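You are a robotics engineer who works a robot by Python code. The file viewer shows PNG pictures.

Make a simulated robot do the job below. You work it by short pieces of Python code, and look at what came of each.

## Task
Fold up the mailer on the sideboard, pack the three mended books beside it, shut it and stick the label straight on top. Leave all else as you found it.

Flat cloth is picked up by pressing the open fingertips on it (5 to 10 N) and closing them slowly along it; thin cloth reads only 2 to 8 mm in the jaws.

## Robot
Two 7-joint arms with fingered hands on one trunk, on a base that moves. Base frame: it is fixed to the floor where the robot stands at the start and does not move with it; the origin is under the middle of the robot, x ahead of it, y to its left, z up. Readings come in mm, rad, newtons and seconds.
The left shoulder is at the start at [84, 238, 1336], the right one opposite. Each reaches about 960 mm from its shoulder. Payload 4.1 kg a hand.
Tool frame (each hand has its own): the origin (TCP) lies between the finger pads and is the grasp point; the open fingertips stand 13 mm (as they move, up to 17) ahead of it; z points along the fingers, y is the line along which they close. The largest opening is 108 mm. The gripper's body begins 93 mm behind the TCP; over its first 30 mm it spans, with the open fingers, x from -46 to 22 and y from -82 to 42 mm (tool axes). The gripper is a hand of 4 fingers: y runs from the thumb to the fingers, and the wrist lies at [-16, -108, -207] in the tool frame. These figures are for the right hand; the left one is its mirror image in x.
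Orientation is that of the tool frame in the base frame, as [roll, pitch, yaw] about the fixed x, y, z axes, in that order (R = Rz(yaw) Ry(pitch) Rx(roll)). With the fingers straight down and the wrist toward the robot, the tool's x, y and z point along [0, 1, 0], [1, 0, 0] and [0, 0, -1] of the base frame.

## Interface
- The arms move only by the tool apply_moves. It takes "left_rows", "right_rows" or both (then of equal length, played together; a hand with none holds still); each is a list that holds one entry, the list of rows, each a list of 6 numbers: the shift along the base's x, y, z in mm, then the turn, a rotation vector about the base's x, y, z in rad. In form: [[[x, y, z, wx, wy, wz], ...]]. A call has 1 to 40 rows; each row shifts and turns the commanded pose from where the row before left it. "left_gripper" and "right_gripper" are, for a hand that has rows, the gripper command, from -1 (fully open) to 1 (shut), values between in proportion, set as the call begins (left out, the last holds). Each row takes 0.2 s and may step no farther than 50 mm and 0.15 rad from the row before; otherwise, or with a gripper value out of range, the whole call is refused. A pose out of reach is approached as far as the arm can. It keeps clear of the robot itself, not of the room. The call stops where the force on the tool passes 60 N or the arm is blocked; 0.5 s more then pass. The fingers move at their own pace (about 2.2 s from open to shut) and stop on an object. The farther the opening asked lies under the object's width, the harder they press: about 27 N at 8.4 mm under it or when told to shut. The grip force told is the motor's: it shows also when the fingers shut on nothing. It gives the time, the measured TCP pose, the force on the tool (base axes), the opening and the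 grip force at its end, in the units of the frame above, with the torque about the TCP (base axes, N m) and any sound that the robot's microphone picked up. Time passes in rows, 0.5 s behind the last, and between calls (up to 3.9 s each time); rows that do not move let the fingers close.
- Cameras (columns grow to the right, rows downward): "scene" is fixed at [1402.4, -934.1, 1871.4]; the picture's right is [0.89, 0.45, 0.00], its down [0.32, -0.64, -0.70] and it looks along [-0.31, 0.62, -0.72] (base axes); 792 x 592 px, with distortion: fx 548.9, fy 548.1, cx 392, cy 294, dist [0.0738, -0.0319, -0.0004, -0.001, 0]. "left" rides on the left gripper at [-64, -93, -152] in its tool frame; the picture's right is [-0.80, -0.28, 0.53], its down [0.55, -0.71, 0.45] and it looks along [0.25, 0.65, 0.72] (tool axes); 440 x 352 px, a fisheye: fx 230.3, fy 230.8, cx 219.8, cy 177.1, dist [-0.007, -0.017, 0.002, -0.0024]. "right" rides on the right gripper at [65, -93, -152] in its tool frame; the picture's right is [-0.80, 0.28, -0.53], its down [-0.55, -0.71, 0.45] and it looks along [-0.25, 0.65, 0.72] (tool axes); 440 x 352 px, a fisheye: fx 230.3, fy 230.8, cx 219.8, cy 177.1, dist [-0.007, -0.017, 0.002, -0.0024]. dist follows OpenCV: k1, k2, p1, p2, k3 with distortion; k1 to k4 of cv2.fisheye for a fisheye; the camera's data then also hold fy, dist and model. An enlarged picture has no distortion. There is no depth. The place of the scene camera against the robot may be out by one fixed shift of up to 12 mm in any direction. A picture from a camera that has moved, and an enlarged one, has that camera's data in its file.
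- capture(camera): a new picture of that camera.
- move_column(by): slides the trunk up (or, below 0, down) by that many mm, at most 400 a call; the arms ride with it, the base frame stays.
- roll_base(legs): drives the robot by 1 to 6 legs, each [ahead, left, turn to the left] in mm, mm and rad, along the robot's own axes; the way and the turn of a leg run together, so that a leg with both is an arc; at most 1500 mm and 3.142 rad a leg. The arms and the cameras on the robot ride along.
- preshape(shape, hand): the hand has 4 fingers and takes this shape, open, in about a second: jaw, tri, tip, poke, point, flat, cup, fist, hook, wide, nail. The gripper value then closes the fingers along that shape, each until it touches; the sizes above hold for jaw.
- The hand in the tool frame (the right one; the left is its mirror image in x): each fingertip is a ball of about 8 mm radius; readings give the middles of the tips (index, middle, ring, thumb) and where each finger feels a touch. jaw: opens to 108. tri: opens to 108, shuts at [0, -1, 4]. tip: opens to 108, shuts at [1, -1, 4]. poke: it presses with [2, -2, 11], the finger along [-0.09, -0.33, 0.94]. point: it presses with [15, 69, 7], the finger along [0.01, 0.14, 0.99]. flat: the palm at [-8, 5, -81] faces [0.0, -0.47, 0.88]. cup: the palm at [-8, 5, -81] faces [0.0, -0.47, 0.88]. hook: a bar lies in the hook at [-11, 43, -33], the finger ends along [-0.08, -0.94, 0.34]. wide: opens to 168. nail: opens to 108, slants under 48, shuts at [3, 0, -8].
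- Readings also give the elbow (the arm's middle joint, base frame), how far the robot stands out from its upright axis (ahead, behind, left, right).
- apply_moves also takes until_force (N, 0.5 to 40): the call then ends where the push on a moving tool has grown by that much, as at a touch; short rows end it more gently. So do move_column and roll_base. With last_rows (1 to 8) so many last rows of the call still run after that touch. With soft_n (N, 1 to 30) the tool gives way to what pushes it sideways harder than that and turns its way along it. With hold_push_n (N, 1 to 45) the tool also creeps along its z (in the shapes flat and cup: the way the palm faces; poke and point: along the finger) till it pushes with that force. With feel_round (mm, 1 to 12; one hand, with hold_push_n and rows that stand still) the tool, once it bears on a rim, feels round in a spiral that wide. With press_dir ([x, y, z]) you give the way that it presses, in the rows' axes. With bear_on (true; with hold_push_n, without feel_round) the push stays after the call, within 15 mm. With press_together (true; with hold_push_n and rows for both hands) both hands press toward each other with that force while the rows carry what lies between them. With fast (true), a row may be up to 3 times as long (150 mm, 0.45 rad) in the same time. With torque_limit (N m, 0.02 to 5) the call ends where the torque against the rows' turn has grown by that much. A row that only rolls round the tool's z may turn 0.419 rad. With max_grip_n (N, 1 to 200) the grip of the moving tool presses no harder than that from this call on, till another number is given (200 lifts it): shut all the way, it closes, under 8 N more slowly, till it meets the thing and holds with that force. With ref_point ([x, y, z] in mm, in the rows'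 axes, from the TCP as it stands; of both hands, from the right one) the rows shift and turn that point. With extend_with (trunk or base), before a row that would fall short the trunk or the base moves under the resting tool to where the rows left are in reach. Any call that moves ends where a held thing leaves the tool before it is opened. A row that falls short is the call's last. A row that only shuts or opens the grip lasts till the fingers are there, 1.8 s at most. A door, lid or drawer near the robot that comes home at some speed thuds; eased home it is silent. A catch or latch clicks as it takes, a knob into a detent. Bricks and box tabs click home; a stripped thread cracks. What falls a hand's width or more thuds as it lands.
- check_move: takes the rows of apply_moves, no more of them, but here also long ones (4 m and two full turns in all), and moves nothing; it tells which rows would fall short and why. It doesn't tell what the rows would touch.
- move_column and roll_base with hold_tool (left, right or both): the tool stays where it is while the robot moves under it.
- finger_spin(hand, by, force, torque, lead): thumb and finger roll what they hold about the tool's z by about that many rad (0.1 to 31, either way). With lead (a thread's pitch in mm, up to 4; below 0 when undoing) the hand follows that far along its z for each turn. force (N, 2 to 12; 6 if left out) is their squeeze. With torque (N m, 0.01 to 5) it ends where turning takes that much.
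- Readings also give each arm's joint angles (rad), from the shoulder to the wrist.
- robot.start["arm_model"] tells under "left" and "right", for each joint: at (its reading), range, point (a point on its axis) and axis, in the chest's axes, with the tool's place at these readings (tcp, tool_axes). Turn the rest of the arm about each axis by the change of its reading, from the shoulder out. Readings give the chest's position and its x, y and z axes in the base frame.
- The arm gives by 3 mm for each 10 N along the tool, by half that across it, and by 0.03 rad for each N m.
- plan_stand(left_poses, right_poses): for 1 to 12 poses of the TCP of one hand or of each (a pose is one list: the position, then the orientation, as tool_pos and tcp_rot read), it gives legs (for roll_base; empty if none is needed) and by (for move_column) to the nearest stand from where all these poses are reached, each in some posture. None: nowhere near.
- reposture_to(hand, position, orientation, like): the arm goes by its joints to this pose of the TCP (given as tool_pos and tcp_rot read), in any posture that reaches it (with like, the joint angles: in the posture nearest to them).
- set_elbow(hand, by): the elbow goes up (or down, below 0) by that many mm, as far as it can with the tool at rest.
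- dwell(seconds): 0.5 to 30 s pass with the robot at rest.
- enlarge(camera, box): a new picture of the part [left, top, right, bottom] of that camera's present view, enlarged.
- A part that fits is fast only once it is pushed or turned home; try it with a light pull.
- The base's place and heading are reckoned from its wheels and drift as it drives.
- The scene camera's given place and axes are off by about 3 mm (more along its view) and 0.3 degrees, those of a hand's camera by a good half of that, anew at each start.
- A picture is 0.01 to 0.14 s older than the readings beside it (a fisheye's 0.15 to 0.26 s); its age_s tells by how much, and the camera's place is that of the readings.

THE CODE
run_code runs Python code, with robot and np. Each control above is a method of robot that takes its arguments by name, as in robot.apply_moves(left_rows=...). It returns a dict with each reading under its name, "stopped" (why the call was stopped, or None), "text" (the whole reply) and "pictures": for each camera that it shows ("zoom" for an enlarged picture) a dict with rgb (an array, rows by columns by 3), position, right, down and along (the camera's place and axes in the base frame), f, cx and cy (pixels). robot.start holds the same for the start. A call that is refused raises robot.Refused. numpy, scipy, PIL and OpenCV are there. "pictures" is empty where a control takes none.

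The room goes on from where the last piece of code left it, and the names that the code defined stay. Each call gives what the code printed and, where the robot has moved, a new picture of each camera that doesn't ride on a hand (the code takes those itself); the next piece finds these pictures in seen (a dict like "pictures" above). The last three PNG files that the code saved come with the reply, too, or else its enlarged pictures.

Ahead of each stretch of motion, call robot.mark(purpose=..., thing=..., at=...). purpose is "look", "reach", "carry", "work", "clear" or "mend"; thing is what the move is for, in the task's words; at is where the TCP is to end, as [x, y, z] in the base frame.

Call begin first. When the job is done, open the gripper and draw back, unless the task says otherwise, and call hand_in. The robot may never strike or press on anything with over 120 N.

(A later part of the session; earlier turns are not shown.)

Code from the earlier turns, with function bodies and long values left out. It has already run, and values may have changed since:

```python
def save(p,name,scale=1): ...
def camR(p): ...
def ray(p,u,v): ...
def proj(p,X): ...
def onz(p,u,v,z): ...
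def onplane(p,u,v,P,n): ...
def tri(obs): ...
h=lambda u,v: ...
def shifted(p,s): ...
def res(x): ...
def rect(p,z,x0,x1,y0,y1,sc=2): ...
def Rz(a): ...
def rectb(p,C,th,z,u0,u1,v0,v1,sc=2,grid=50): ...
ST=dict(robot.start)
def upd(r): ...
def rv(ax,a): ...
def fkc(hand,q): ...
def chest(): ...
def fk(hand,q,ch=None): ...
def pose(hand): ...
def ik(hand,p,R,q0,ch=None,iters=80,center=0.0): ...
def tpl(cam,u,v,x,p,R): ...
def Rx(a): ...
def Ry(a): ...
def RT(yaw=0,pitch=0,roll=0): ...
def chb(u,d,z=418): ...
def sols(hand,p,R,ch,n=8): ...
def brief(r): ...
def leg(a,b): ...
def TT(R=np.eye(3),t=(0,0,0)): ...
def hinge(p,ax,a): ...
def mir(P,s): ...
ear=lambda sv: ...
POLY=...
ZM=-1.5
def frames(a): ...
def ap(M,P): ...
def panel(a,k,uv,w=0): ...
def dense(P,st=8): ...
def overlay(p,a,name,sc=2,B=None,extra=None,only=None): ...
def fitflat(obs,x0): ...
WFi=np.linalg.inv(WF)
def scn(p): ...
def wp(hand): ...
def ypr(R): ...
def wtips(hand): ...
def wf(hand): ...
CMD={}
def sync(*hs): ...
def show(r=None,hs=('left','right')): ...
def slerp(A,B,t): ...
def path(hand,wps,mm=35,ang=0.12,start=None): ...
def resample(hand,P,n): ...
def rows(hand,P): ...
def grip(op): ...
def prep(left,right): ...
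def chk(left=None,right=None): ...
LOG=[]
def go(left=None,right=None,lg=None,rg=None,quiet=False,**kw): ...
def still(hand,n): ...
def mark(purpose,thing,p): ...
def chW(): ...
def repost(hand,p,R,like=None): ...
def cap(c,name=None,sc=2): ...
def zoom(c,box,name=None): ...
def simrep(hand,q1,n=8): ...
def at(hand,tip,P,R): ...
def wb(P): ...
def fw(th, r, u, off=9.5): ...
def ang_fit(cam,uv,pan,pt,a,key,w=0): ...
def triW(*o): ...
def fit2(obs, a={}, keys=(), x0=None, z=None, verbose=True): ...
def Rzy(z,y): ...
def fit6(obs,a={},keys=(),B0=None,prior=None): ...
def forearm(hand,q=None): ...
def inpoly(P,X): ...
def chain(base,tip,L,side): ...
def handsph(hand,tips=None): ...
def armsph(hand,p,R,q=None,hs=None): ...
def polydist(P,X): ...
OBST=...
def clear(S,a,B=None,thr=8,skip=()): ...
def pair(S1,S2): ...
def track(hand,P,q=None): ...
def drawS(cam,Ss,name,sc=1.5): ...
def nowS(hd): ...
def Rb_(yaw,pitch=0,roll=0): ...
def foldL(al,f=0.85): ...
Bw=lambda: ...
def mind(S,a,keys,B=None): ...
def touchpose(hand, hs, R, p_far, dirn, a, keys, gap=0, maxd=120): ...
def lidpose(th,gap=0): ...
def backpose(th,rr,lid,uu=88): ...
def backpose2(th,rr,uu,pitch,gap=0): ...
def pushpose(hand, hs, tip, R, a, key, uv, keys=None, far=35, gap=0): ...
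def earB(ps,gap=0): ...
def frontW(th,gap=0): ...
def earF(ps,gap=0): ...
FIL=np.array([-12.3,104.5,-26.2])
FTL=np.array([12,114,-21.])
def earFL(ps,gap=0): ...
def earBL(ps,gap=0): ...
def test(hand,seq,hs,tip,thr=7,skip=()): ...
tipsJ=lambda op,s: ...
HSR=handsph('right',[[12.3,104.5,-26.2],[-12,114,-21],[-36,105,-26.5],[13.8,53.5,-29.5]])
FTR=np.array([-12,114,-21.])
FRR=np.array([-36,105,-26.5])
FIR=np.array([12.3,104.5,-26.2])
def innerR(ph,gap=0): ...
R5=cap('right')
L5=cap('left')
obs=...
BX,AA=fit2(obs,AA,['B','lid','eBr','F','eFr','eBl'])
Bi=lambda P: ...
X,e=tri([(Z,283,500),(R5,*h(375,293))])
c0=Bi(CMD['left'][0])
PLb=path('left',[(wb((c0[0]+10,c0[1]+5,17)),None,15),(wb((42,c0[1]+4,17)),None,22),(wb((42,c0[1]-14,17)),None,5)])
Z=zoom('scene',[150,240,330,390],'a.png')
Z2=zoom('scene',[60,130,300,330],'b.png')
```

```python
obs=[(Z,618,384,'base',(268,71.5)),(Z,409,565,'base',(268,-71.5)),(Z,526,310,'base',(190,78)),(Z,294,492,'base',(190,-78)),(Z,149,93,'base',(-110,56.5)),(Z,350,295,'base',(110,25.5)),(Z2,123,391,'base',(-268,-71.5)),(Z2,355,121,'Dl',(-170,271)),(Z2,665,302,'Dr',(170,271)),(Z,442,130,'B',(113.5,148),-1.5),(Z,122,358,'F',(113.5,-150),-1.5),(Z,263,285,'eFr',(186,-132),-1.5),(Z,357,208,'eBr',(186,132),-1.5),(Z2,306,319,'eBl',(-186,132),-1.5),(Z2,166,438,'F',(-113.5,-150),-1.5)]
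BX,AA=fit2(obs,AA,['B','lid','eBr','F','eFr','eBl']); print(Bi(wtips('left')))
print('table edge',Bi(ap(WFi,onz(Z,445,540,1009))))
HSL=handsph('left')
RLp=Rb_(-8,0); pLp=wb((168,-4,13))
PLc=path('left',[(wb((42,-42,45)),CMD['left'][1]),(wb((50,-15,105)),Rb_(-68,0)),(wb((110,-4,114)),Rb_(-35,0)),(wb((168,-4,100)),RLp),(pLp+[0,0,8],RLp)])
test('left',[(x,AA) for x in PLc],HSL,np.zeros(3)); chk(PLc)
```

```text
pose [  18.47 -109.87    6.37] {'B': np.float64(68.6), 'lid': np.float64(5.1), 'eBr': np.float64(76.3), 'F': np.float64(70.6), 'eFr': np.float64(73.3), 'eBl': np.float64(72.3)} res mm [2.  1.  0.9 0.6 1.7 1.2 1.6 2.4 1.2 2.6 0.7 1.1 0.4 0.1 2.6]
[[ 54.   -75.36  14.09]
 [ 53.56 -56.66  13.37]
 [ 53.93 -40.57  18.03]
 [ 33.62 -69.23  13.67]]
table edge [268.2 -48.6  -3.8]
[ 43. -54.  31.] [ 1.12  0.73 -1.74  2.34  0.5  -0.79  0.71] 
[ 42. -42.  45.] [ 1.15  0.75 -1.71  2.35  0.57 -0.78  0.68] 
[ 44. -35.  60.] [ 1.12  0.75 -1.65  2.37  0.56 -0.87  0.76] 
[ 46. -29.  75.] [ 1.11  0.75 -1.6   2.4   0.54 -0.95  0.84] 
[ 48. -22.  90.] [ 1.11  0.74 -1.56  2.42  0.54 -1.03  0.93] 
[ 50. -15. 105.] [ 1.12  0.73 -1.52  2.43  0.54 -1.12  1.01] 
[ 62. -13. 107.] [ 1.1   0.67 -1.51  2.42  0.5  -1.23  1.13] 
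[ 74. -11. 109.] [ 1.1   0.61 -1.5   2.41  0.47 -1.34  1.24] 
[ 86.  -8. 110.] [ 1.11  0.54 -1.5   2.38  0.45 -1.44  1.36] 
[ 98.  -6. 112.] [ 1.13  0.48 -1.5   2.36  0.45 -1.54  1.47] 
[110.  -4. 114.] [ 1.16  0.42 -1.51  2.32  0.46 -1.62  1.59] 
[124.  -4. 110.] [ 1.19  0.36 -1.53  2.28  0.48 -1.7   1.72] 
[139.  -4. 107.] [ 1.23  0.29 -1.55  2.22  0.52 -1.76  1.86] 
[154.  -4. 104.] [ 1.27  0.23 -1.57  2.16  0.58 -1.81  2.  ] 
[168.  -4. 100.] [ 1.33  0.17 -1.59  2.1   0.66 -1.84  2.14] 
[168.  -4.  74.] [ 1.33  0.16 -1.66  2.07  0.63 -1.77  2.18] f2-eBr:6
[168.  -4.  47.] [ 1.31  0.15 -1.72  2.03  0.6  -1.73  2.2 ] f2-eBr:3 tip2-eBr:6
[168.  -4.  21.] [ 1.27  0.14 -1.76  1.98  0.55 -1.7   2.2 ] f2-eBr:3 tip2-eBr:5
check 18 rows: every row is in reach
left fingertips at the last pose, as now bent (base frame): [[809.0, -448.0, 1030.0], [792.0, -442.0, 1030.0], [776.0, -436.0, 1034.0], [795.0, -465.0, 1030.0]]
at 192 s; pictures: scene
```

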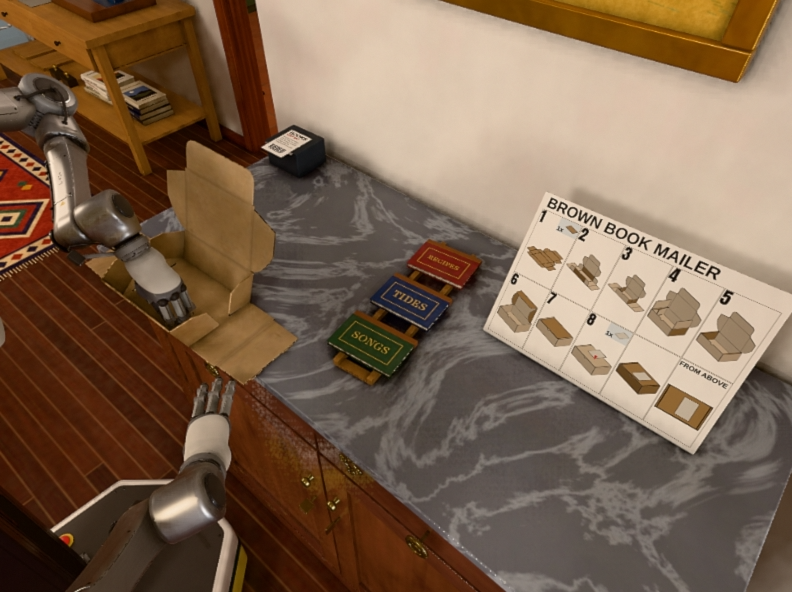

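```python
mark('reach','mailer',pLp)
r=go(PLc,quiet=True)
r=go(path('left',[(pLp+[0,0,-8],RLp,3)]),until_force=4,quiet=True)
r=go(still('left',6),hold_push_n=20,press_dir=[0,0,-1],bear_on=True); print(Bi(wtips('left')))
sync('right'); SL=nowS('left')
def innerR(ph,gap=0):
    a={**AA,'Rr':ph/2,'Ir':ph/2}
    R=Rb_(np.interp(ph,[0,25,60,100],[38,42,58,72]),np.interp(ph,[0,25,60,100],[28,26,16,8]))
    return pushpose('right',HSR,FTR,R,a,'Ir',(np.interp(ph,[0,30,100],[245,250,256]),np.interp(ph,[0,18,40,100],[-69,-68,-62,-58])),keys=['Ir','Rr'],gap=gap),a
phs=[0,5,10,17,25,35,45,55,65,75,85,95]; S=[innerR(0,6)]+[innerR(x) for x in phs]
p0,R0_=S[0][0]; P1=path('right',[(p0+Bw()[:3,:3]@[4,-30,0],R0_,25),(p0,R0_,15)])
qs=track('right',P1+[s[0] for s in S])
for ((p,R),a),q in zip([(x,{**AA,'Ir':0}) for x in P1]+S,qs):
    SR=armsph('right',p,R,q,HSR); print(a['Ir']*2,Bi(p+R@FTR).round(),q,clear(SR,a,thr=7),'|',clear(SL,a,thr=5,skip=('tip0','tip1','tip2','tip3')),pair(SL,SR))
chk(None,P1+[s[0] for s in S[1:]])
L5=cap('left'); overlay(L5,AA,'L5.png')
```

```text
t 198.8 stopped: None ['left_mean force: [-2.83, 0.34, 16.94]', 'left_still pressing with: 20', 'left_touch: [[-6.5, 11.2, 12.5], -, -, [-3.4, -14.0, 13.4]]', 'right_mean force: [-0.11, 0.0, 0.04]', "left joints allow a turn about the tool's z of: [3.665, -0.873]"]
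  L [186.7 -95.7  14. ] ypr [-1.7  0.1 -0.1] err [0. 0. 0.] F [-4.4 -0.6 20.8] open 3.7 g 0.1 q [ 1.25  0.13 -1.76  1.98  0.52 -1.71  2.19] elb [-150.  -83.  282.]
[[178.28   3.48   8.52]
 [159.33   6.58   9.1 ]
 [143.47   9.43  13.69]
 [168.29 -14.9   10.98]]
0 [ 245. -102.   10.] [-0.62  1.25 -0.59  2.16  0.09  0.16  0.36]  | f2-eBr:4 f1-Sr:5 th/tip1:91
0 [ 247. -100.   -4.] [-0.63  1.14 -0.58  2.1   0.08  0.2   0.32]  | f2-eBr:4 f1-Sr:5 th/tip1:94
0 [249. -99. -18.] [-0.64  1.05 -0.57  2.04  0.08  0.24  0.29]  | f2-eBr:4 f1-Sr:5 th/tip1:99
0 [248. -89. -18.] [-0.61  1.04 -0.58  2.04  0.08  0.23  0.3 ]  | f2-eBr:4 f1-Sr:5 th/tip1:93
0 [246. -79. -18.] [-0.58  1.04 -0.59  2.03  0.09  0.21  0.31] tip2-Ir:6 | f2-eBr:4 f1-Sr:5 th/tip1:86
0 [245. -69. -18.] [-0.55  1.04 -0.6   2.03  0.09  0.2   0.32] tip2-table:2 tip2-Ir:6 f1-Ir:6 tip1-Ir:6 f2-Ir:7 | f2-eBr:4 f1-Sr:5 th/tip1:80
0.0 [245. -69. -18.] [-0.55  1.04 -0.6   2.03  0.09  0.2   0.32] tip2-table:2 tip2-Ir:6 f1-Ir:6 tip1-Ir:6 f2-Ir:7 | f2-eBr:4 f1-Sr:5 th/tip1:80
0.0 [245. -69. -12.] [-0.56  1.05 -0.59  2.05  0.08  0.19  0.33] tip2-Ir:0 tip1-Ir:0 f1-Ir:0 f2-Ir:2 tip2-table:2 | f2-eBr:4 f1-Sr:5 th/tip1:78
5.0 [247. -69.  -7.] [-0.56  1.08 -0.59  2.06  0.08  0.19  0.35] tip1-Ir:-0 f1-Ir:0 tip2-table:1 tip2-Ir:2 f2-Ir:4 | f2-eBr:4 f1-Sr:5 th/tip1:77
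10.0 [248. -68.  -2.] [-0.55  1.1  -0.59  2.07  0.08  0.19  0.36] tip1-Ir:-0 tip2-table:1 f1-Ir:1 tip2-Ir:4 f2-Ir:6 | f2-eBr:4 f1-Sr:5 th/tip1:77
17.0 [248. -68.   5.] [-0.54  1.14 -0.6   2.08  0.08  0.19  0.38] tip1-Ir:0 f1-Ir:1 tip2-table:3 tip2-Ir:7 | f2-eBr:4 f1-Sr:5 th/tip1:75
25.0 [248. -66.  13.] [-0.53  1.18 -0.6   2.1   0.08  0.18  0.41] tip1-Ir:0 f1-Ir:2 | f2-eBr:4 f1-Sr:5 th/tip1:73
35.0 [246. -63.  23.] [-0.45  1.31 -0.67  2.13  0.07  0.18  0.47] tip1-Ir:0 f1-Ir:2 tip0-Ir:7 | f2-eBr:4 f1-Sr:5 th/tip1:69
45.0 [242. -62.  33.] [-0.34  1.42 -0.77  2.15  0.06  0.19  0.53] tip1-Ir:0 f1-Ir:4 tip0-Ir:6 | f2-eBr:4 f1-Sr:5 th/tip1:63
55.0 [236. -61.  41.] [-0.18  1.52 -0.91  2.17  0.02  0.2   0.6 ] tip1-Ir:0 f1-Ir:5 tip0-Ir:6 | f2-eBr:4 f1-Sr:5 th/tip1:56
65.0 [228. -60.  49.] [ 0.01  1.59 -1.08  2.18 -0.05  0.21  0.69] tip1-Ir:0 tip0-Ir:6 f1-Ir:6 | f2-eBr:4 f1-Sr:5 th/tip1:48
75.0 [220. -60.  55.] [ 0.21  1.62 -1.26  2.18 -0.16  0.23  0.82] tip1-Ir:-0 tip0-Ir:6 | f2-eBr:4 f1-Sr:5 th/tip1:38
85.0 [210. -59.  60.] [ 0.41  1.63 -1.42  2.17 -0.3   0.25  0.97] tip1-Ir:0 tip0-Ir:7 | f2-eBr:4 f1-Sr:5 f0-Ir:5 th/tip1:28
95.0 [199. -58.  63.] [ 0.59  1.62 -1.55  2.15 -0.47  0.29  1.15] tip1-Ir:-0 | f0-Ir:-5 f2-eBr:4 f1-Sr:5 th/tip1:18
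check 18 rows: every row is in reach
right fingertips at the last pose, as now bent (base frame): [[812.0, -541.0, 1081.0], [815.0, -515.0, 1077.0], [836.0, -501.0, 1080.0], [854.0, -570.0, 1076.0]]
at 199 s; pictures: scene, L5.png
```

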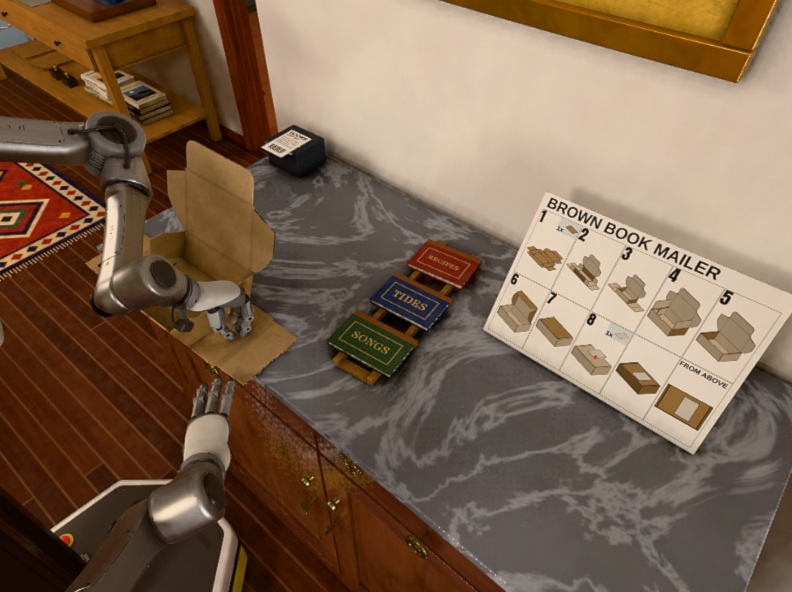

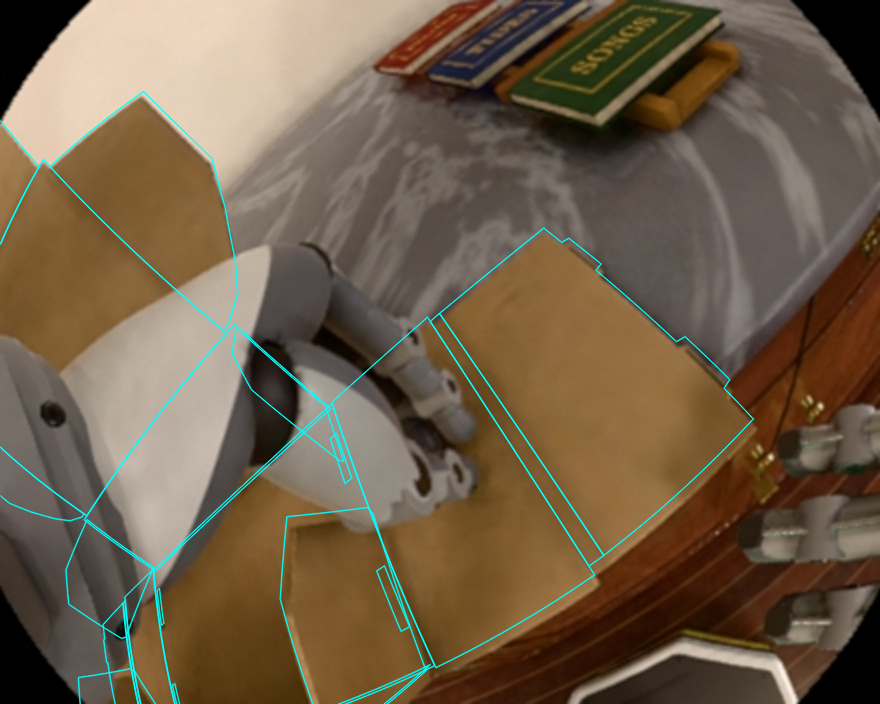

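```python
BX=BX@TT(np.eye(3),(0,-2,0))
S=[innerR(0,6)]+[innerR(x) for x in [0,5,10,17,25,33,41,49,57,65,73,80,86,92]]
p0,R0_=S[0][0]; P1=path('right',[(p0+Bw()[:3,:3]@[4,-30,0],R0_,25),(p0,R0_,15)])
mark('work','mailer',S[-1][0][0])
r=go(right=P1+[s[0] for s in S[1:8]]+[S[7][0]]*2); print(Bi(wtips('right')))
L5=cap('left'); overlay(L5,S[7][1],'L5.png'); zoom('scene',[170,280,310,400],'a.png')
```

```text
t 202.2 stopped: None ['left_mean force: [-2.38, -3.6, 19.03]', 'left_still pressing with: 20', 'left_touch: [[-6.1, 4.9, 9.4], -, -, [-5.2, -7.4, 10.2]]', 'right_mean force: [0.72, -0.43, -2.22]', 'right_touch: [-, [-7.2, 119.0, -28.2], -, -]', "right joints allow a turn about the tool's z of: [2.269, -4.014]"]
  R [ 343.7 -213.9  -31.2] ypr [55.8 21.1  0.4] err [ 1.4 -2.1  0.6] F [ 0.8 -0.7 -1.6] open 0.0 g 0.1 q [-0.41  1.39 -0.72  2.18  0.13  0.16  0.44] elb [ 647. -522.  336.]
[[ 238.43  -88.55   30.89]
 [ 244.    -62.66   28.61]
 [ 267.49  -52.62   29.99]
 [ 273.21 -122.68   15.51]]
at 202 s; pictures: scene, L5.png, a.png
```

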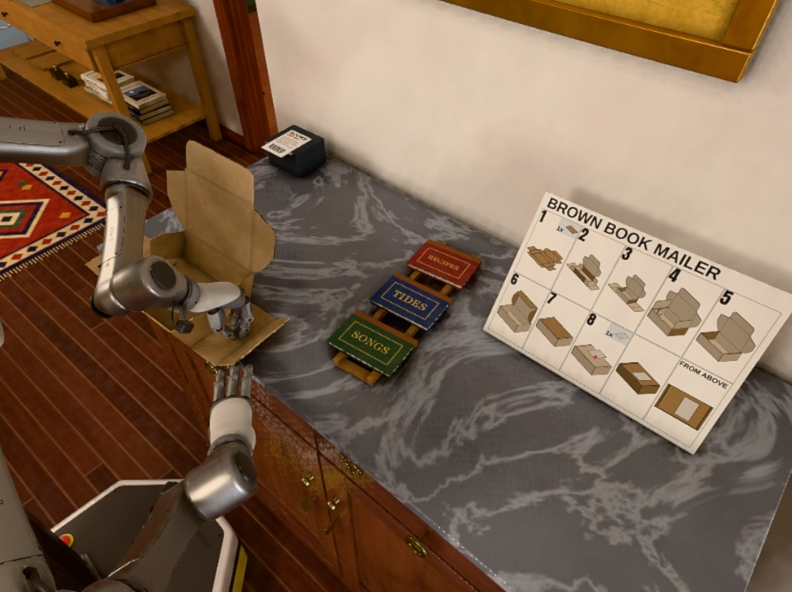

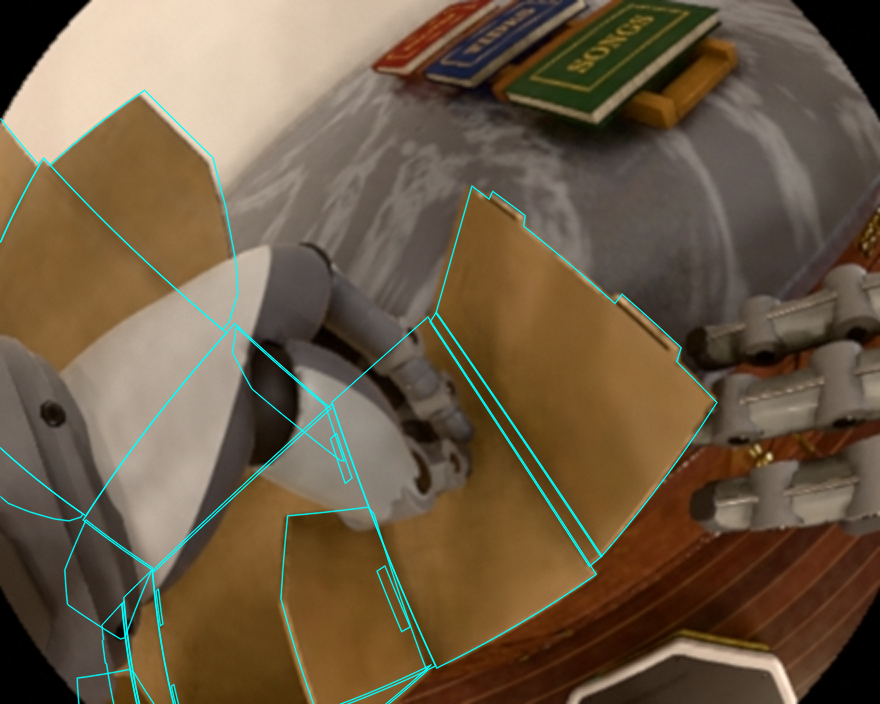

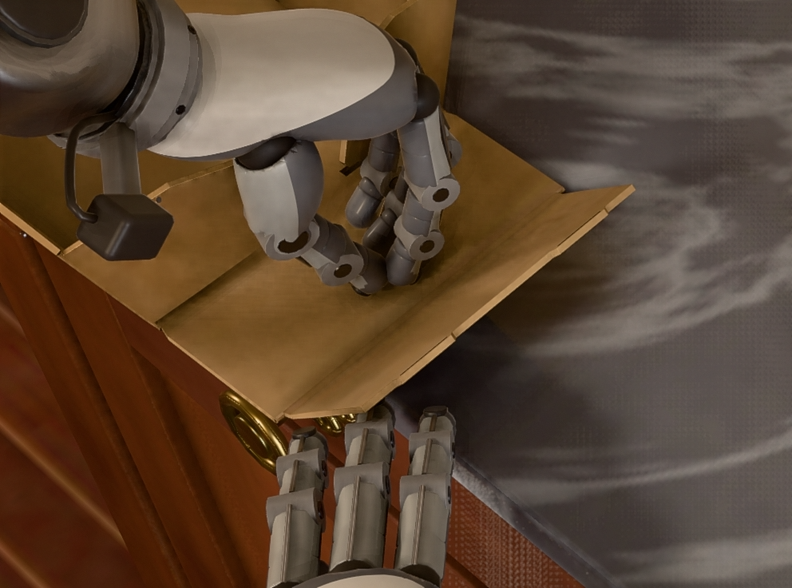

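```python
import inspect
print(POLY); print(OBST); print(AA, ZM); print(FIR,FTR,FRR,FIL,FTL)
print(WFi@BX)
for h_ in ['left','right']: print(h_,wp(h_),CMD[h_])
print(ST['text'] if 'text' in ST else ST.keys())
```

```text
{'base': [(-116, -77), (116, -77), (116, 77), (-116, 77)], 'F': [(-113.5, -77), (113.5, -77), (113.5, -150), (-113.5, -150)], 'B': [(-113.5, 77), (113.5, 77), (113.5, 150), (-113.5, 150)], 'lid': [(-106, 150), (106, 150), (106, 300), (-106, 300)], 'T': [(-101, 300), (101, 300), (101, 349), (96, 362), (83, 367), (-83, 367), (-96, 362), (-101, 349)], 'eFr': [(113.5, -80), (183, -80), (186, -83), (186, -132), (162, -145), (113.5, -148)], 'eBr': [(113.5, 80), (183, 80), (186, 83), (186, 132), (162, 145), (113.5, 148)], 'Dr': [(106, 153), (112, 153), (128, 160), (140, 172), (157, 195), (170, 217), (170, 271), (106, 293)], 'Sr': [(116, -78), (190, -78), (190, 78), (116, 78)], 'Rr': [(190, -74), (196.5, -74), (196.5, 74), (190, 74)], 'Ir': [(196.5, -74), (268, -71.5), (268, -55), (272, -54), (272, -28), (268, -27), (268, 27), (272, 28), (272, 54), (268, 55), (268, 71.5), (196.5, 74)], 'eFl': [(-113.5, -80), (-183, -80), (-186, -83), (-186, -132), (-162, -145), (-113.5, -148)], 'eBl': [(-113.5, 80), (-183, 80), (-186, 83), (-186, 132), (-162, 145), (-113.5, 148)], 'Dl': [(-106, 153), (-112, 153), (-128, 160), (-140, 172), (-157, 195), (-170, 217), (-170, 271), (-106, 293)], 'Sl': [(-116, -78), (-190, -78), (-190, 78), (-116, 78)], 'Rl': [(-190, -74), (-196.5, -74), (-196.5, 74), (-190, 74)], 'Il': [(-196.5, -74), (-268, -71.5), (-268, -55), (-272, -54), (-272, -28), (-268, -27), (-268, 27), (-272, 28), (-272, 54), (-268, 55), (-268, 71.5), (-196.5, 74)]}
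{'books': ([(335, -30), (495, 0), (440, 410), (272, 385)], 32), 'table': ([(-281, -176), (1300, -54), (1300, 560), (-331, 460)], -1.5), 'disp': ([(-300, 330), (-165, 338), (-172, 455), (-308, 447)], 70)}
{'B': np.float64(68.61885831697748), 'F': np.float64(70.5962484728855), 'lid': np.float64(5.148995501632344), 'eBr': np.float64(76.25092337131267), 'eFr': np.float64(73.31926003153335), 'eFl': 76, 'eBl': np.float64(72.27694783206533)} -1.5
[ 12.3 104.5 -26.2] [-12. 114. -21.] [-36.  105.  -26.5] [-12.3 104.5 -26.2] [ 12. 114. -21.]
[[   0.99   -0.11    0.     18.7 ]
 [   0.11    0.99    0.   -111.86]
 [   0.      0.      1.      0.5 ]
 [   0.      0.      0.      1.  ]]
left (array([187.54, -96.02,  11.8 ]), array([[-1.  ,  0.03,  0.  ],
       [ 0.03,  1.  ,  0.  ],
       [-0.  ,  0.  , -1.  ]])) (array([186.69, -95.68,  14.  ]), array([[-1.  ,  0.03,  0.  ],
       [ 0.03,  1.  ,  0.  ],
       [-0.  ,  0.  , -1.  ]]))
right (array([ 343.72, -213.91,  -31.2 ]), array([[-0.56, -0.77, -0.3 ],
       [-0.83,  0.53,  0.2 ],
       [ 0.01,  0.36, -0.93]])) (array([ 342.35, -211.76,  -31.75]), array([[-0.56, -0.77, -0.3 ],
       [-0.83,  0.52,  0.21],
       [ 0.  ,  0.37, -0.93]]))
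t: 0.0
left_tool_pos: [595.0, -1.0, 1099.8]
left_tcp_rot: [-3.141, -0.002, 1.571]
left_contact_force: [0.3, 0.6, 0.2]
left_wrist_torque: [0.01, 0.03, 0.02]
left_opening: 107.3
left_grasp_force: 0.2
left_shape: jaw
left_fingertips: [[-9.7, 60.8, 4.3], [9.7, 61.2, 3.9], [27.6, 62.2, 0.4], [6.1, -60.6, 2.9]]
left_joint angles: [0.674, -0.119, -0.501, 1.92, -0.173, -2.005, 0.621]
left_elbow: [320.2, 151.4, 1046.3]
right_tool_pos: [476.3, -478.9, 1211.7]
right_tcp_rot: [-3.141, -0.003, 1.572]
right_contact_force: [-0.1, -0.3, 0.3]
right_wrist_torque: [-0.02, -0.01, -0.03]
right_opening: 107.8
right_grasp_force: 0.1
right_shape: jaw
right_fingertips: [[9.0, 61.3, 4.0], [-10.4, 62.2, 4.2], [-27.9, 62.3, 1.0], [-6.5, -61.0, 2.6]]
right_joint angles: [-0.012, 2.522, -0.658, 2.241, 0.384, 0.031, 1.883]
right_elbow: [97.3, -478.9, 1631.2]
trunk travel left (down, up): [-838.0, 102.0]
robot x, y, heading: [-0.4, 0.8, 0.003]
stands out: [677.0, 289.0, 312.0, 576.0]
chest position: [4.3, -1.9, 1330.9]
chest axes: [[1.0, 0.0, -0.003], [0.0, 1.0, 0.002], [0.003, -0.002, 1.0]]
at 202 s; pictures: none, as the robot has not moved
```

```python
a41={**AA,'Rr':20.5,'Ir':20.5}
zs=zoom('scene',[250,170,560,400]); overlay(zs,a41,'a.png',sc=1)
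pr=cap('right'); overlay(pr,a41,'b.png')
ps=cap('scene','c.png',1)
print([ (np.round(s[0][0]),s[1]['Rr']) for s in S[7:]])
print(LOG[-1])
```

```text
[(array([ 342., -212.,  -32.]), 20.5), (array([ 344., -208.,  -20.]), 24.5), (array([ 345., -204.,  -10.]), 28.5), (array([ 343., -200.,   -0.]), 32.5), (array([ 340., -196.,    8.]), 36.5), (array([ 337., -193.,   14.]), 40.0), (array([ 333., -189.,   19.]), 43.0), (array([ 329., -186.,   23.]), 46.0)]
t: 202.2
left_tool_pos: [799.0, -456.1, 1024.1]
left_tcp_rot: [3.137, 0.004, 2.777]
left_contact_force: [-1.8, -1.5, 19.6]
left_mean force: [-2.38, -3.6, 19.03]
left_still pressing with: 20
left_wrist_torque: [-0.14, -0.06, 0.03]
left_opening: 5.0
left_grasp_force: 7.1
left_shape: jaw
left_fingertips: [[-6.8, 5.8, 3.7], [9.9, 7.0, 3.0], [27.0, 10.3, -0.2], [-1.7, -6.0, 0.9]]
left_touch: [[-6.1, 4.9, 9.4], -, -, [-5.2, -7.4, 10.2]]
left_joint angles: [1.246, 0.134, -1.768, 1.976, 0.513, -1.705, 2.196]
left_elbow: [486.4, -336.4, 1297.0]
right_tool_pos: [908.0, -618.6, 981.1]
right_tcp_rot: [2.774, -0.007, -2.501]
right_contact_force: [0.5, -0.9, -1.6]
right_mean force: [0.72, -0.43, -2.22]
right_wrist_torque: [-0.17, -0.1, -0.05]
right_opening: 0.0
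right_grasp_force: 0.1
right_shape: flat
right_fingertips: [[10.9, 104.1, -26.9], [-12.4, 115.1, -20.4], [-35.3, 105.1, -25.9], [14.1, 53.2, -30.0]]
right_touch: [-, [-7.2, 119.0, -28.2], -, -]
right_joint angles: [-0.405, 1.389, -0.719, 2.178, 0.126, 0.159, 0.442]
right_elbow: [1093.8, -1008.7, 1347.8]
right joints allow a turn about the tool's z of: [2.269, -4.014]
trunk travel left (down, up): [-935.0, 5.0]
robot x, y, heading: [514.6, -811.8, 1.237]
stands out: [524.0, 289.0, 307.0, 692.0]
chest position: [517.1, -811.6, 1427.0]
chest axes: [[0.3278, 0.9447, -0.0008], [-0.9447, 0.3278, 0.002], [0.0021, 0.0001, 1.0]]
at 202 s; pictures: a.png, b.png, c.png
```

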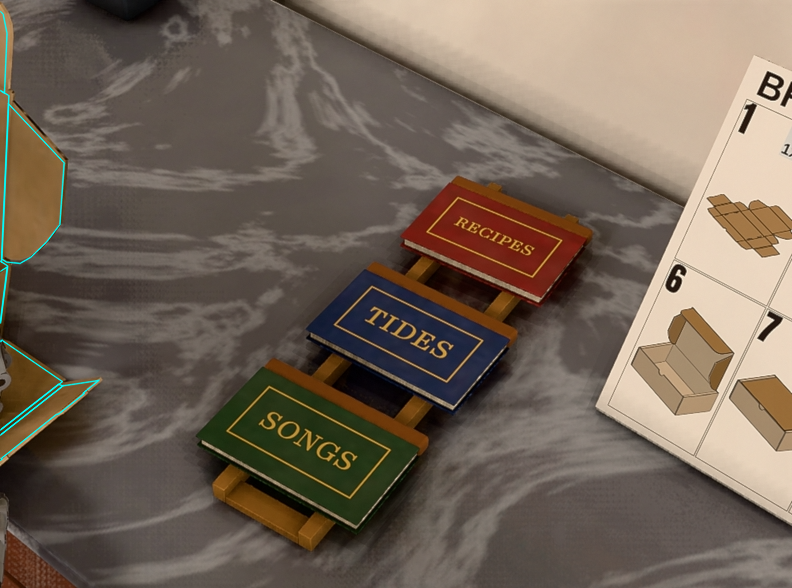

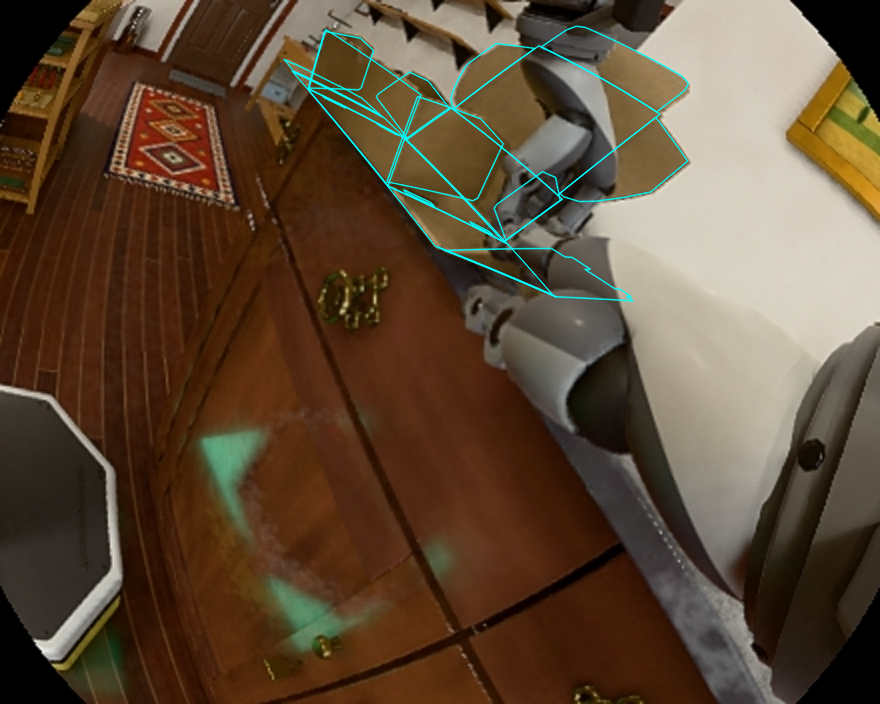

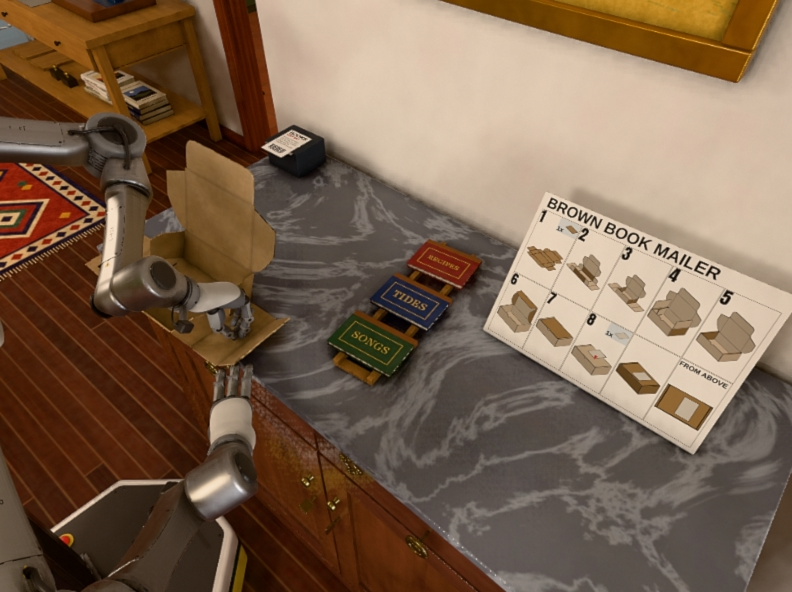

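```python
SL=nowS('left')
qs=track('right',[s[0] for s in S[8:]])
for (P,a),q in zip(S[8:],qs):
    SR=armsph('right',P[0],P[1],q,HSR)
    print(a['Rr']*2, Bi(P[0]+P[1]@FTR).round(), q, '| R:',clear(SR,a,thr=6),'| pair',pair(SL,SR),'| L:',clear(SL,a,thr=5))
print(Bi(wtips('left')))
zs=zoom('scene',[130,230,330,400]); overlay(zs,a41,'a.png',sc=1)
zc=zoom('scene',[480,180,790,460],'b.png')
```

```text
49.0 [240. -61.  36.] [-0.28  1.47 -0.82  2.18  0.11  0.18  0.49] | R: tip1-Ir:0 f1-Ir:4 tip0-Ir:6 | pair th/tip1:60 | L: tip0-Sr:-1 tip1-Sr:-0 tip0-table:1 tip1-table:2 tip3-Sr:2 tip2-Sr:3 f1-Sr:3 tip3-table:4 f2-eBr:5 tip2-table:5
57.0 [234. -61.  43.] [-0.14  1.55 -0.96  2.19  0.07  0.19  0.56] | R: tip1-Ir:0 f1-Ir:5 tip0-Ir:6 | pair th/tip1:54 | L: tip0-Sr:-1 tip1-Sr:-0 tip0-table:1 tip1-table:2 tip3-Sr:2 tip2-Sr:3 f1-Sr:3 tip3-table:4 f2-eBr:5 tip2-table:5
65.0 [228. -60.  49.] [ 0.02  1.6  -1.1   2.2   0.    0.2   0.64] | R: tip1-Ir:0 tip0-Ir:6 f1-Ir:6 | pair th/tip1:47 | L: tip0-Sr:-1 tip1-Sr:-0 tip0-table:1 tip1-table:2 tip3-Sr:2 tip2-Sr:3 f1-Sr:3 tip3-table:4 f2-eBr:5 tip2-table:5
73.0 [222. -60.  54.] [ 0.18  1.62 -1.24  2.2  -0.09  0.21  0.75] | R: tip1-Ir:-0 | pair th/tip1:40 | L: tip0-Sr:-1 tip1-Sr:-0 tip0-table:1 tip1-table:2 tip3-Sr:2 tip2-Sr:3 f1-Sr:3 tip3-table:4 f2-eBr:5 tip2-table:5
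80.0 [215. -59.  58.] [ 0.33  1.64 -1.36  2.19 -0.2   0.23  0.86] | R: tip1-Ir:0 | pair th/tip1:33 | L: tip0-Sr:-1 tip1-Sr:-0 tip0-table:1 tip1-table:2 tip3-Sr:2 tip2-Sr:3 f1-Sr:3 tip3-table:4 f2-eBr:5 tip2-table:5
86.0 [209. -59.  60.] [ 0.44  1.64 -1.45  2.17 -0.3   0.25  0.97] | R: tip1-Ir:0 | pair th/tip1:27 | L: tip0-Sr:-1 tip1-Sr:-0 tip0-table:1 tip1-table:2 tip3-Sr:2 tip2-Sr:3 f1-Sr:3 tip3-table:4 f0-Ir:4 f2-eBr:5 tip2-table:5
92.0 [202. -59.  62.] [ 0.54  1.63 -1.53  2.16 -0.42  0.27  1.09] | R: tip1-Ir:0 | pair th/tip1:22 | L: f0-Ir:-1 tip0-Sr:-1 tip1-Sr:-0 tip0-table:1 tip1-table:2 tip3-Sr:2 tip2-Sr:3 f1-Sr:3 tip3-table:4 f2-eBr:5 tip2-table:5
[[177.13   1.79   7.65]
 [160.77   5.35   8.29]
 [144.3   11.03  11.44]
 [170.4   -9.18  10.38]]
at 202 s; pictures: a.png, b.png
```

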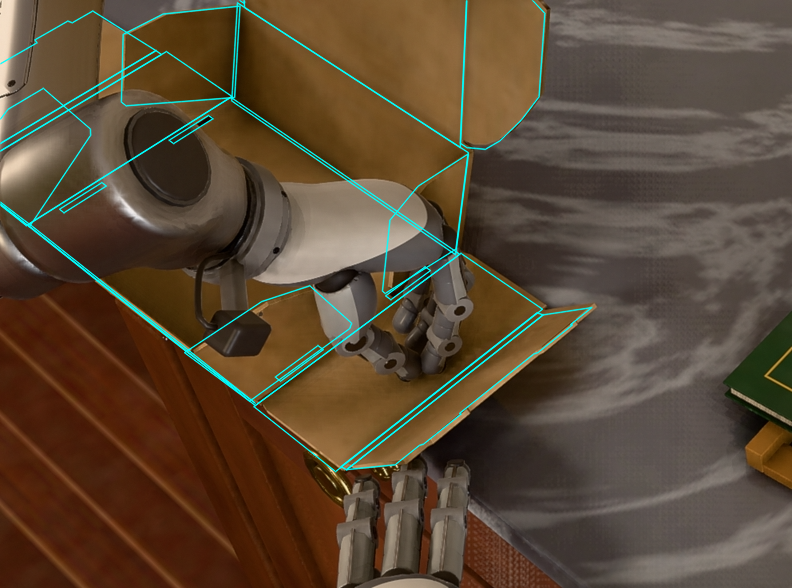

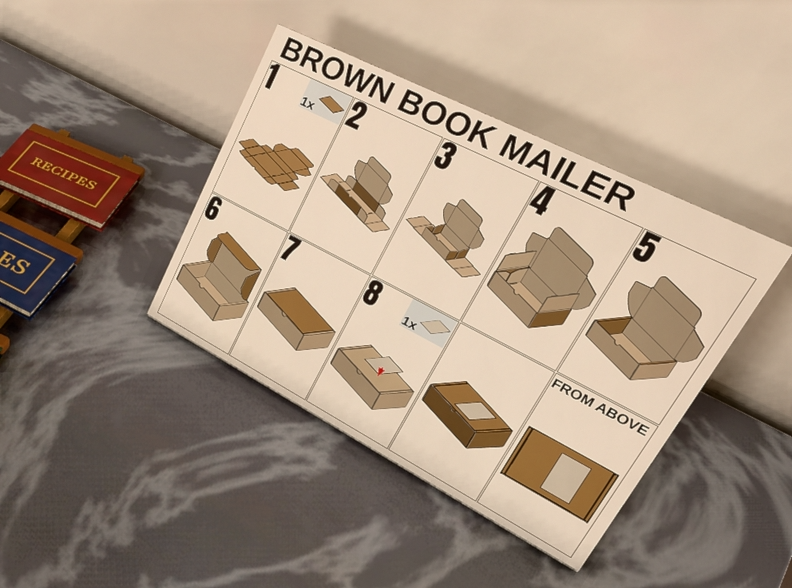

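```python
mark('work','mailer: right inner wall',S[-1][0][0])
r=go(right=path('right',[s[0] for s in S[8:]],mm=14,ang=0.1)+[S[-1][0]]*2,until_force=9)
show(hs=('left',))
print([l for l in r['text'].split('\n') if 'touch' in l or 'mean' in l])
a92={**AA,'Rr':46,'Ir':46}
zs=zoom('scene',[130,230,330,400]); overlay(zs,a92,'a.png',sc=1)
pr=cap('right'); overlay(pr,a92,'b.png')
```

```text
t 205.7 stopped: None ['left_mean force: [-3.85, 0.38, 20.53]', 'left_still pressing with: 20', 'left_touch: [[-5.3, 5.9, 10.5], [13.8, 4.7, 12.0], -, [-4.5, -7.8, 10.6]]', 'right_mean force: [5.95, -3.18, 1.63]', 'right_touch: [-, [-7.0, 120.0, -16.6], -, -]', "right joints allow a turn about the tool's z of: [1.222, -3.491]"]
  R [ 328.8 -187.    25.9] ypr [75.4 10.1 -0.1] err [-0.1 -0.7  2.8] F [ 5.1 -1.4  1.6] open 0.0 g 0.0 q [ 0.6   1.65 -1.61  2.2  -0.3   0.23  0.97] elb [ 652. -380.  437.]
  L [187.2 -95.7  12.2] ypr [-1.4  0.5 -0.4] err [ 0.5 -0.  -1.8] F [-4.  -1.6 20.8] open 3.6 g 3.0 q [ 1.24  0.14 -1.77  1.98  0.51 -1.71  2.2 ] elb [-149.  -84.  283.]
['left_mean force: [-3.85, 0.38, 20.53]', 'left_touch: [[-5.3, 5.9, 10.5], [13.8, 4.7, 12.0], -, [-4.5, -7.8, 10.6]]', 'right_mean force: [5.95, -3.18, 1.63]', 'right_touch: [-, [-7.0, 120.0, -16.6], -, -]']
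at 206 s; pictures: scene, a.png, b.png
```

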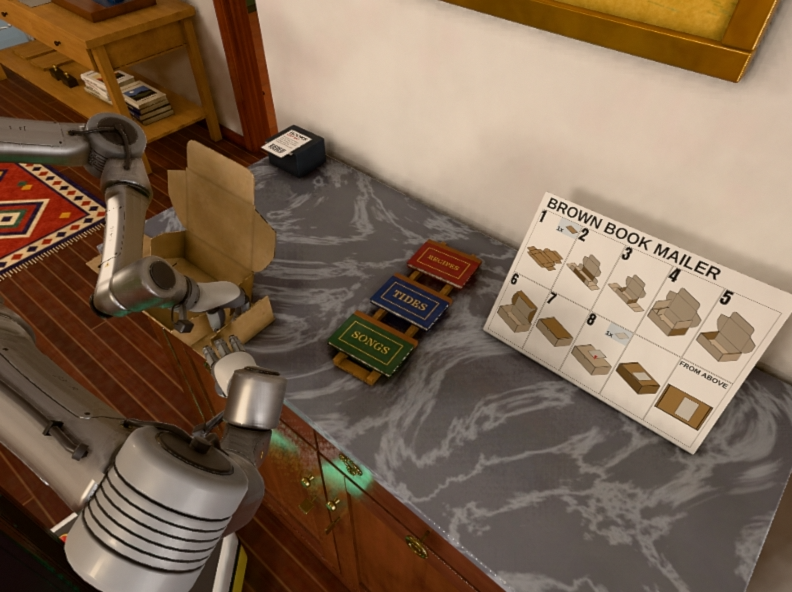

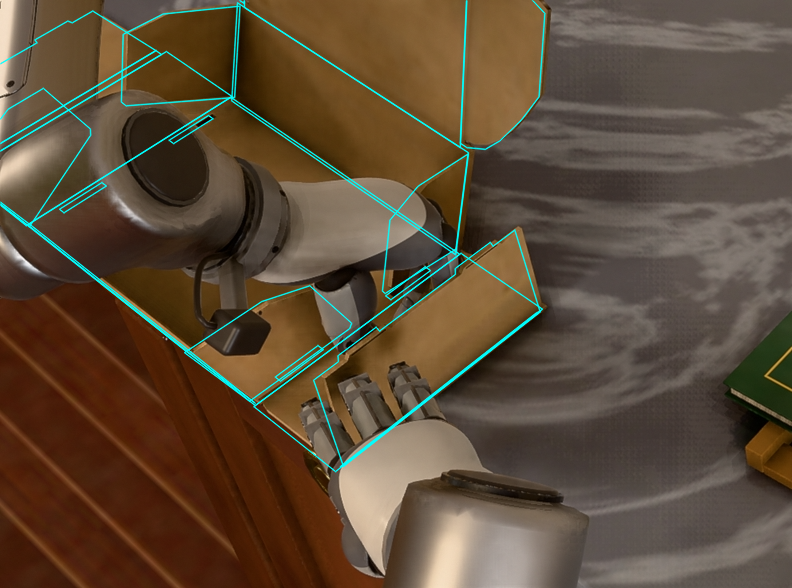

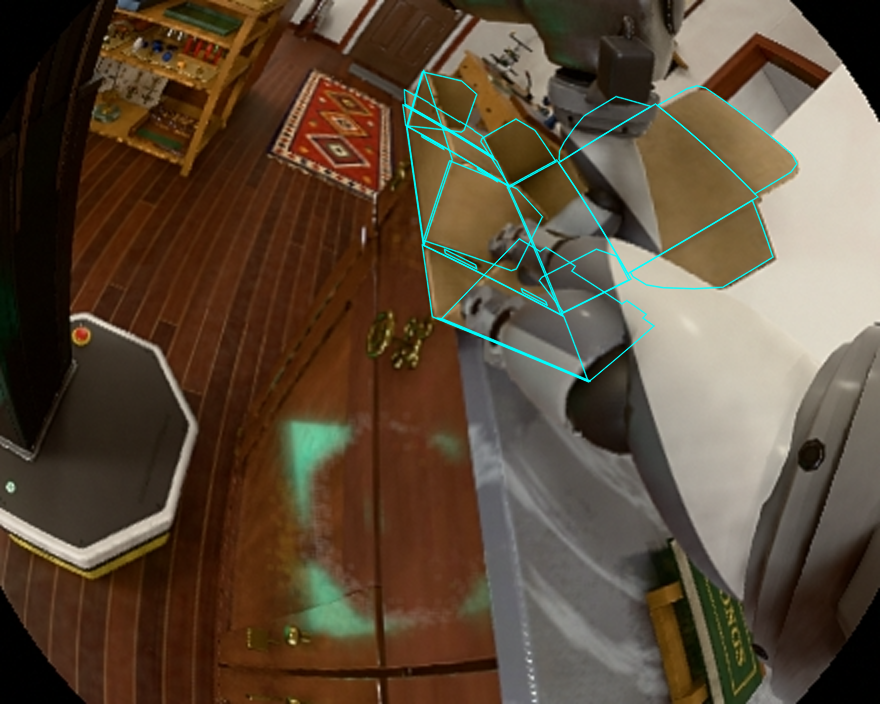

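```python
def sideA(n,S_,ph,base=None):
    a={**(base or AA),'S'+n:S_,'R'+n:ph/2,'I'+n:ph/2}
    for e in('eF'+n,'eB'+n): a[e]=max(a[e],min(90,np.interp(S_,[60,90],[72,90])))
    return a
def raiseR(S_,gap=0):
    ph=48+12*S_/90; a=sideA('r',S_,ph)
    R=Rb_(np.interp(S_,[0,40,90],[52,66,76]),np.interp(S_,[0,40,90],[22,12,2]))
    return pushpose('right',HSR,FTR,R,a,'Ir',(np.interp(S_,[0,30,90],[226,219,214]),np.interp(S_,[0,40,90],[-58,-52,-40])),keys=['Ir','Rr','Sr'],gap=gap),a
RS=[raiseR(s) for s in(0,10,20,30,40,50,60,70,80,90)]
test('right',RS,HSR,FTR,thr=8)
hl=handsph('left')
for yaw,pit,u,v in[(-30,0,0,12),(-45,0,-10,10),(-60,0,-10,10),(-60,10,-5,10),(-75,10,-5,5),(-90,10,-5,5)]:
    R=Rb_(yaw,pit); p=wb([u,v,13.]); 
    P=path('left',[(CMD['left'][0]+[0,0,110],None),(p+[0,0,100],R),(p,R)]); q=track('left',P)[-1]
    SLh=armsph('left',p,R,q,hl)
    print(yaw,pit,q,clear(SLh,sideA('r',90,90),thr=25,skip=('tip0','tip1','tip2','tip3')), pair(SLh,armsph('right',*RS[-1][0],None,HSR)))
```

```text
[223. -58.  16.] [-0.28  1.36 -0.85  2.13  0.11  0.17  0.44] tip1-Ir:0 tip0-Ir:2 f1-Ir:4
[217. -56.  33.] [-0.16  1.45 -0.94  2.18  0.08  0.16  0.51] tip1-Ir:-0 tip0-Ir:1 f1-Ir:5 f0-Ir:8
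[208. -55.  49.] [ 0.    1.54 -1.08  2.22  0.04  0.15  0.6 ] tip1-Ir:0 tip0-Ir:0 f1-Ir:7
[197. -54.  62.] [ 0.24  1.6  -1.29  2.25 -0.05  0.14  0.72] tip1-Ir:0 tip0-Ir:0 f1-Ir:8
[184. -52.  74.] [ 0.54  1.63 -1.56  2.26 -0.19  0.15  0.89] tip1-Ir:0 tip0-Ir:1
[169. -50.  84.] [ 0.78  1.62 -1.76  2.27 -0.35  0.14  1.08] tip1-Ir:-0 tip0-Ir:2
[153. -47.  91.] [ 1.01  1.59 -1.95  2.27 -0.51  0.13  1.29] tip1-Ir:-0 tip0-Ir:3
[137. -45.  96.] [ 1.2   1.54 -2.09  2.26 -0.67  0.13  1.51] tip1-Ir:0 tip0-Ir:4
[120. -42.  97.] [ 1.36  1.47 -2.2   2.25 -0.81  0.12  1.71] tip1-Ir:0 tip0-Ir:5
[103. -40.  96.] [ 1.48  1.38 -2.28  2.24 -0.92  0.11  1.88] tip1-Ir:0 tip0-Ir:6
-30 0 [ 1.27  0.66 -2.03  2.33  0.15 -1.31  1.97] f0-Ir:4 f1-base:5 f1-table:7 f0-base:7 f0-table:9 th-base:9 f2-base:9 th-table:11 f2-table:11 f1-Ir:17 f2-B:22 palm/tip1:84
-45 0 [ 1.2   0.77 -1.97  2.32  0.09 -1.09  1.67] f1-base:5 f1-table:7 f0-base:7 f0-table:9 f0-Ir:9 th-base:9 f2-base:9 th-table:11 f2-table:11 f1-Ir:18 f2-B:24 f0/tip1:89
-60 0 [ 1.03  0.84 -1.75  2.31  0.22 -0.93  1.18] f1-base:5 f1-table:7 f0-base:7 f0-table:9 f0-Ir:9 th-base:9 f2-base:9 f1-Ir:10 th-table:11 f2-table:11 f2-Ir:20 f0/tip1:83
-60 10 [ 0.92  0.88 -1.75  2.28 -0.08 -0.82  1.29] th-base:7 f1-base:8 f0-base:9 th-table:9 f1-table:10 f0-table:11 f1-Ir:12 f0-Ir:12 f2-base:13 f2-table:15 f2-Ir:24 f0/tip1:85
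-75 10 [ 0.98  0.92 -1.77  2.24  0.06 -0.56  1.04] th-base:7 f1-base:8 f1-Ir:8 f0-base:9 th-table:9 f1-table:10 f0-table:11 f0-Ir:13 f2-base:13 f2-table:15 f2-Ir:15 f0/tip1:80
-90 10 [ 1.11  0.93 -1.85  2.19  0.32 -0.32  0.72] f2-Ir:7 th-base:7 f1-Ir:7 f1-base:8 f0-base:9 th-table:9 f1-table:10 f0-table:11 f2-base:13 f0-Ir:14 f2-table:15 f0/tip1:79
at 206 s; pictures: none, as the robot has not moved
```

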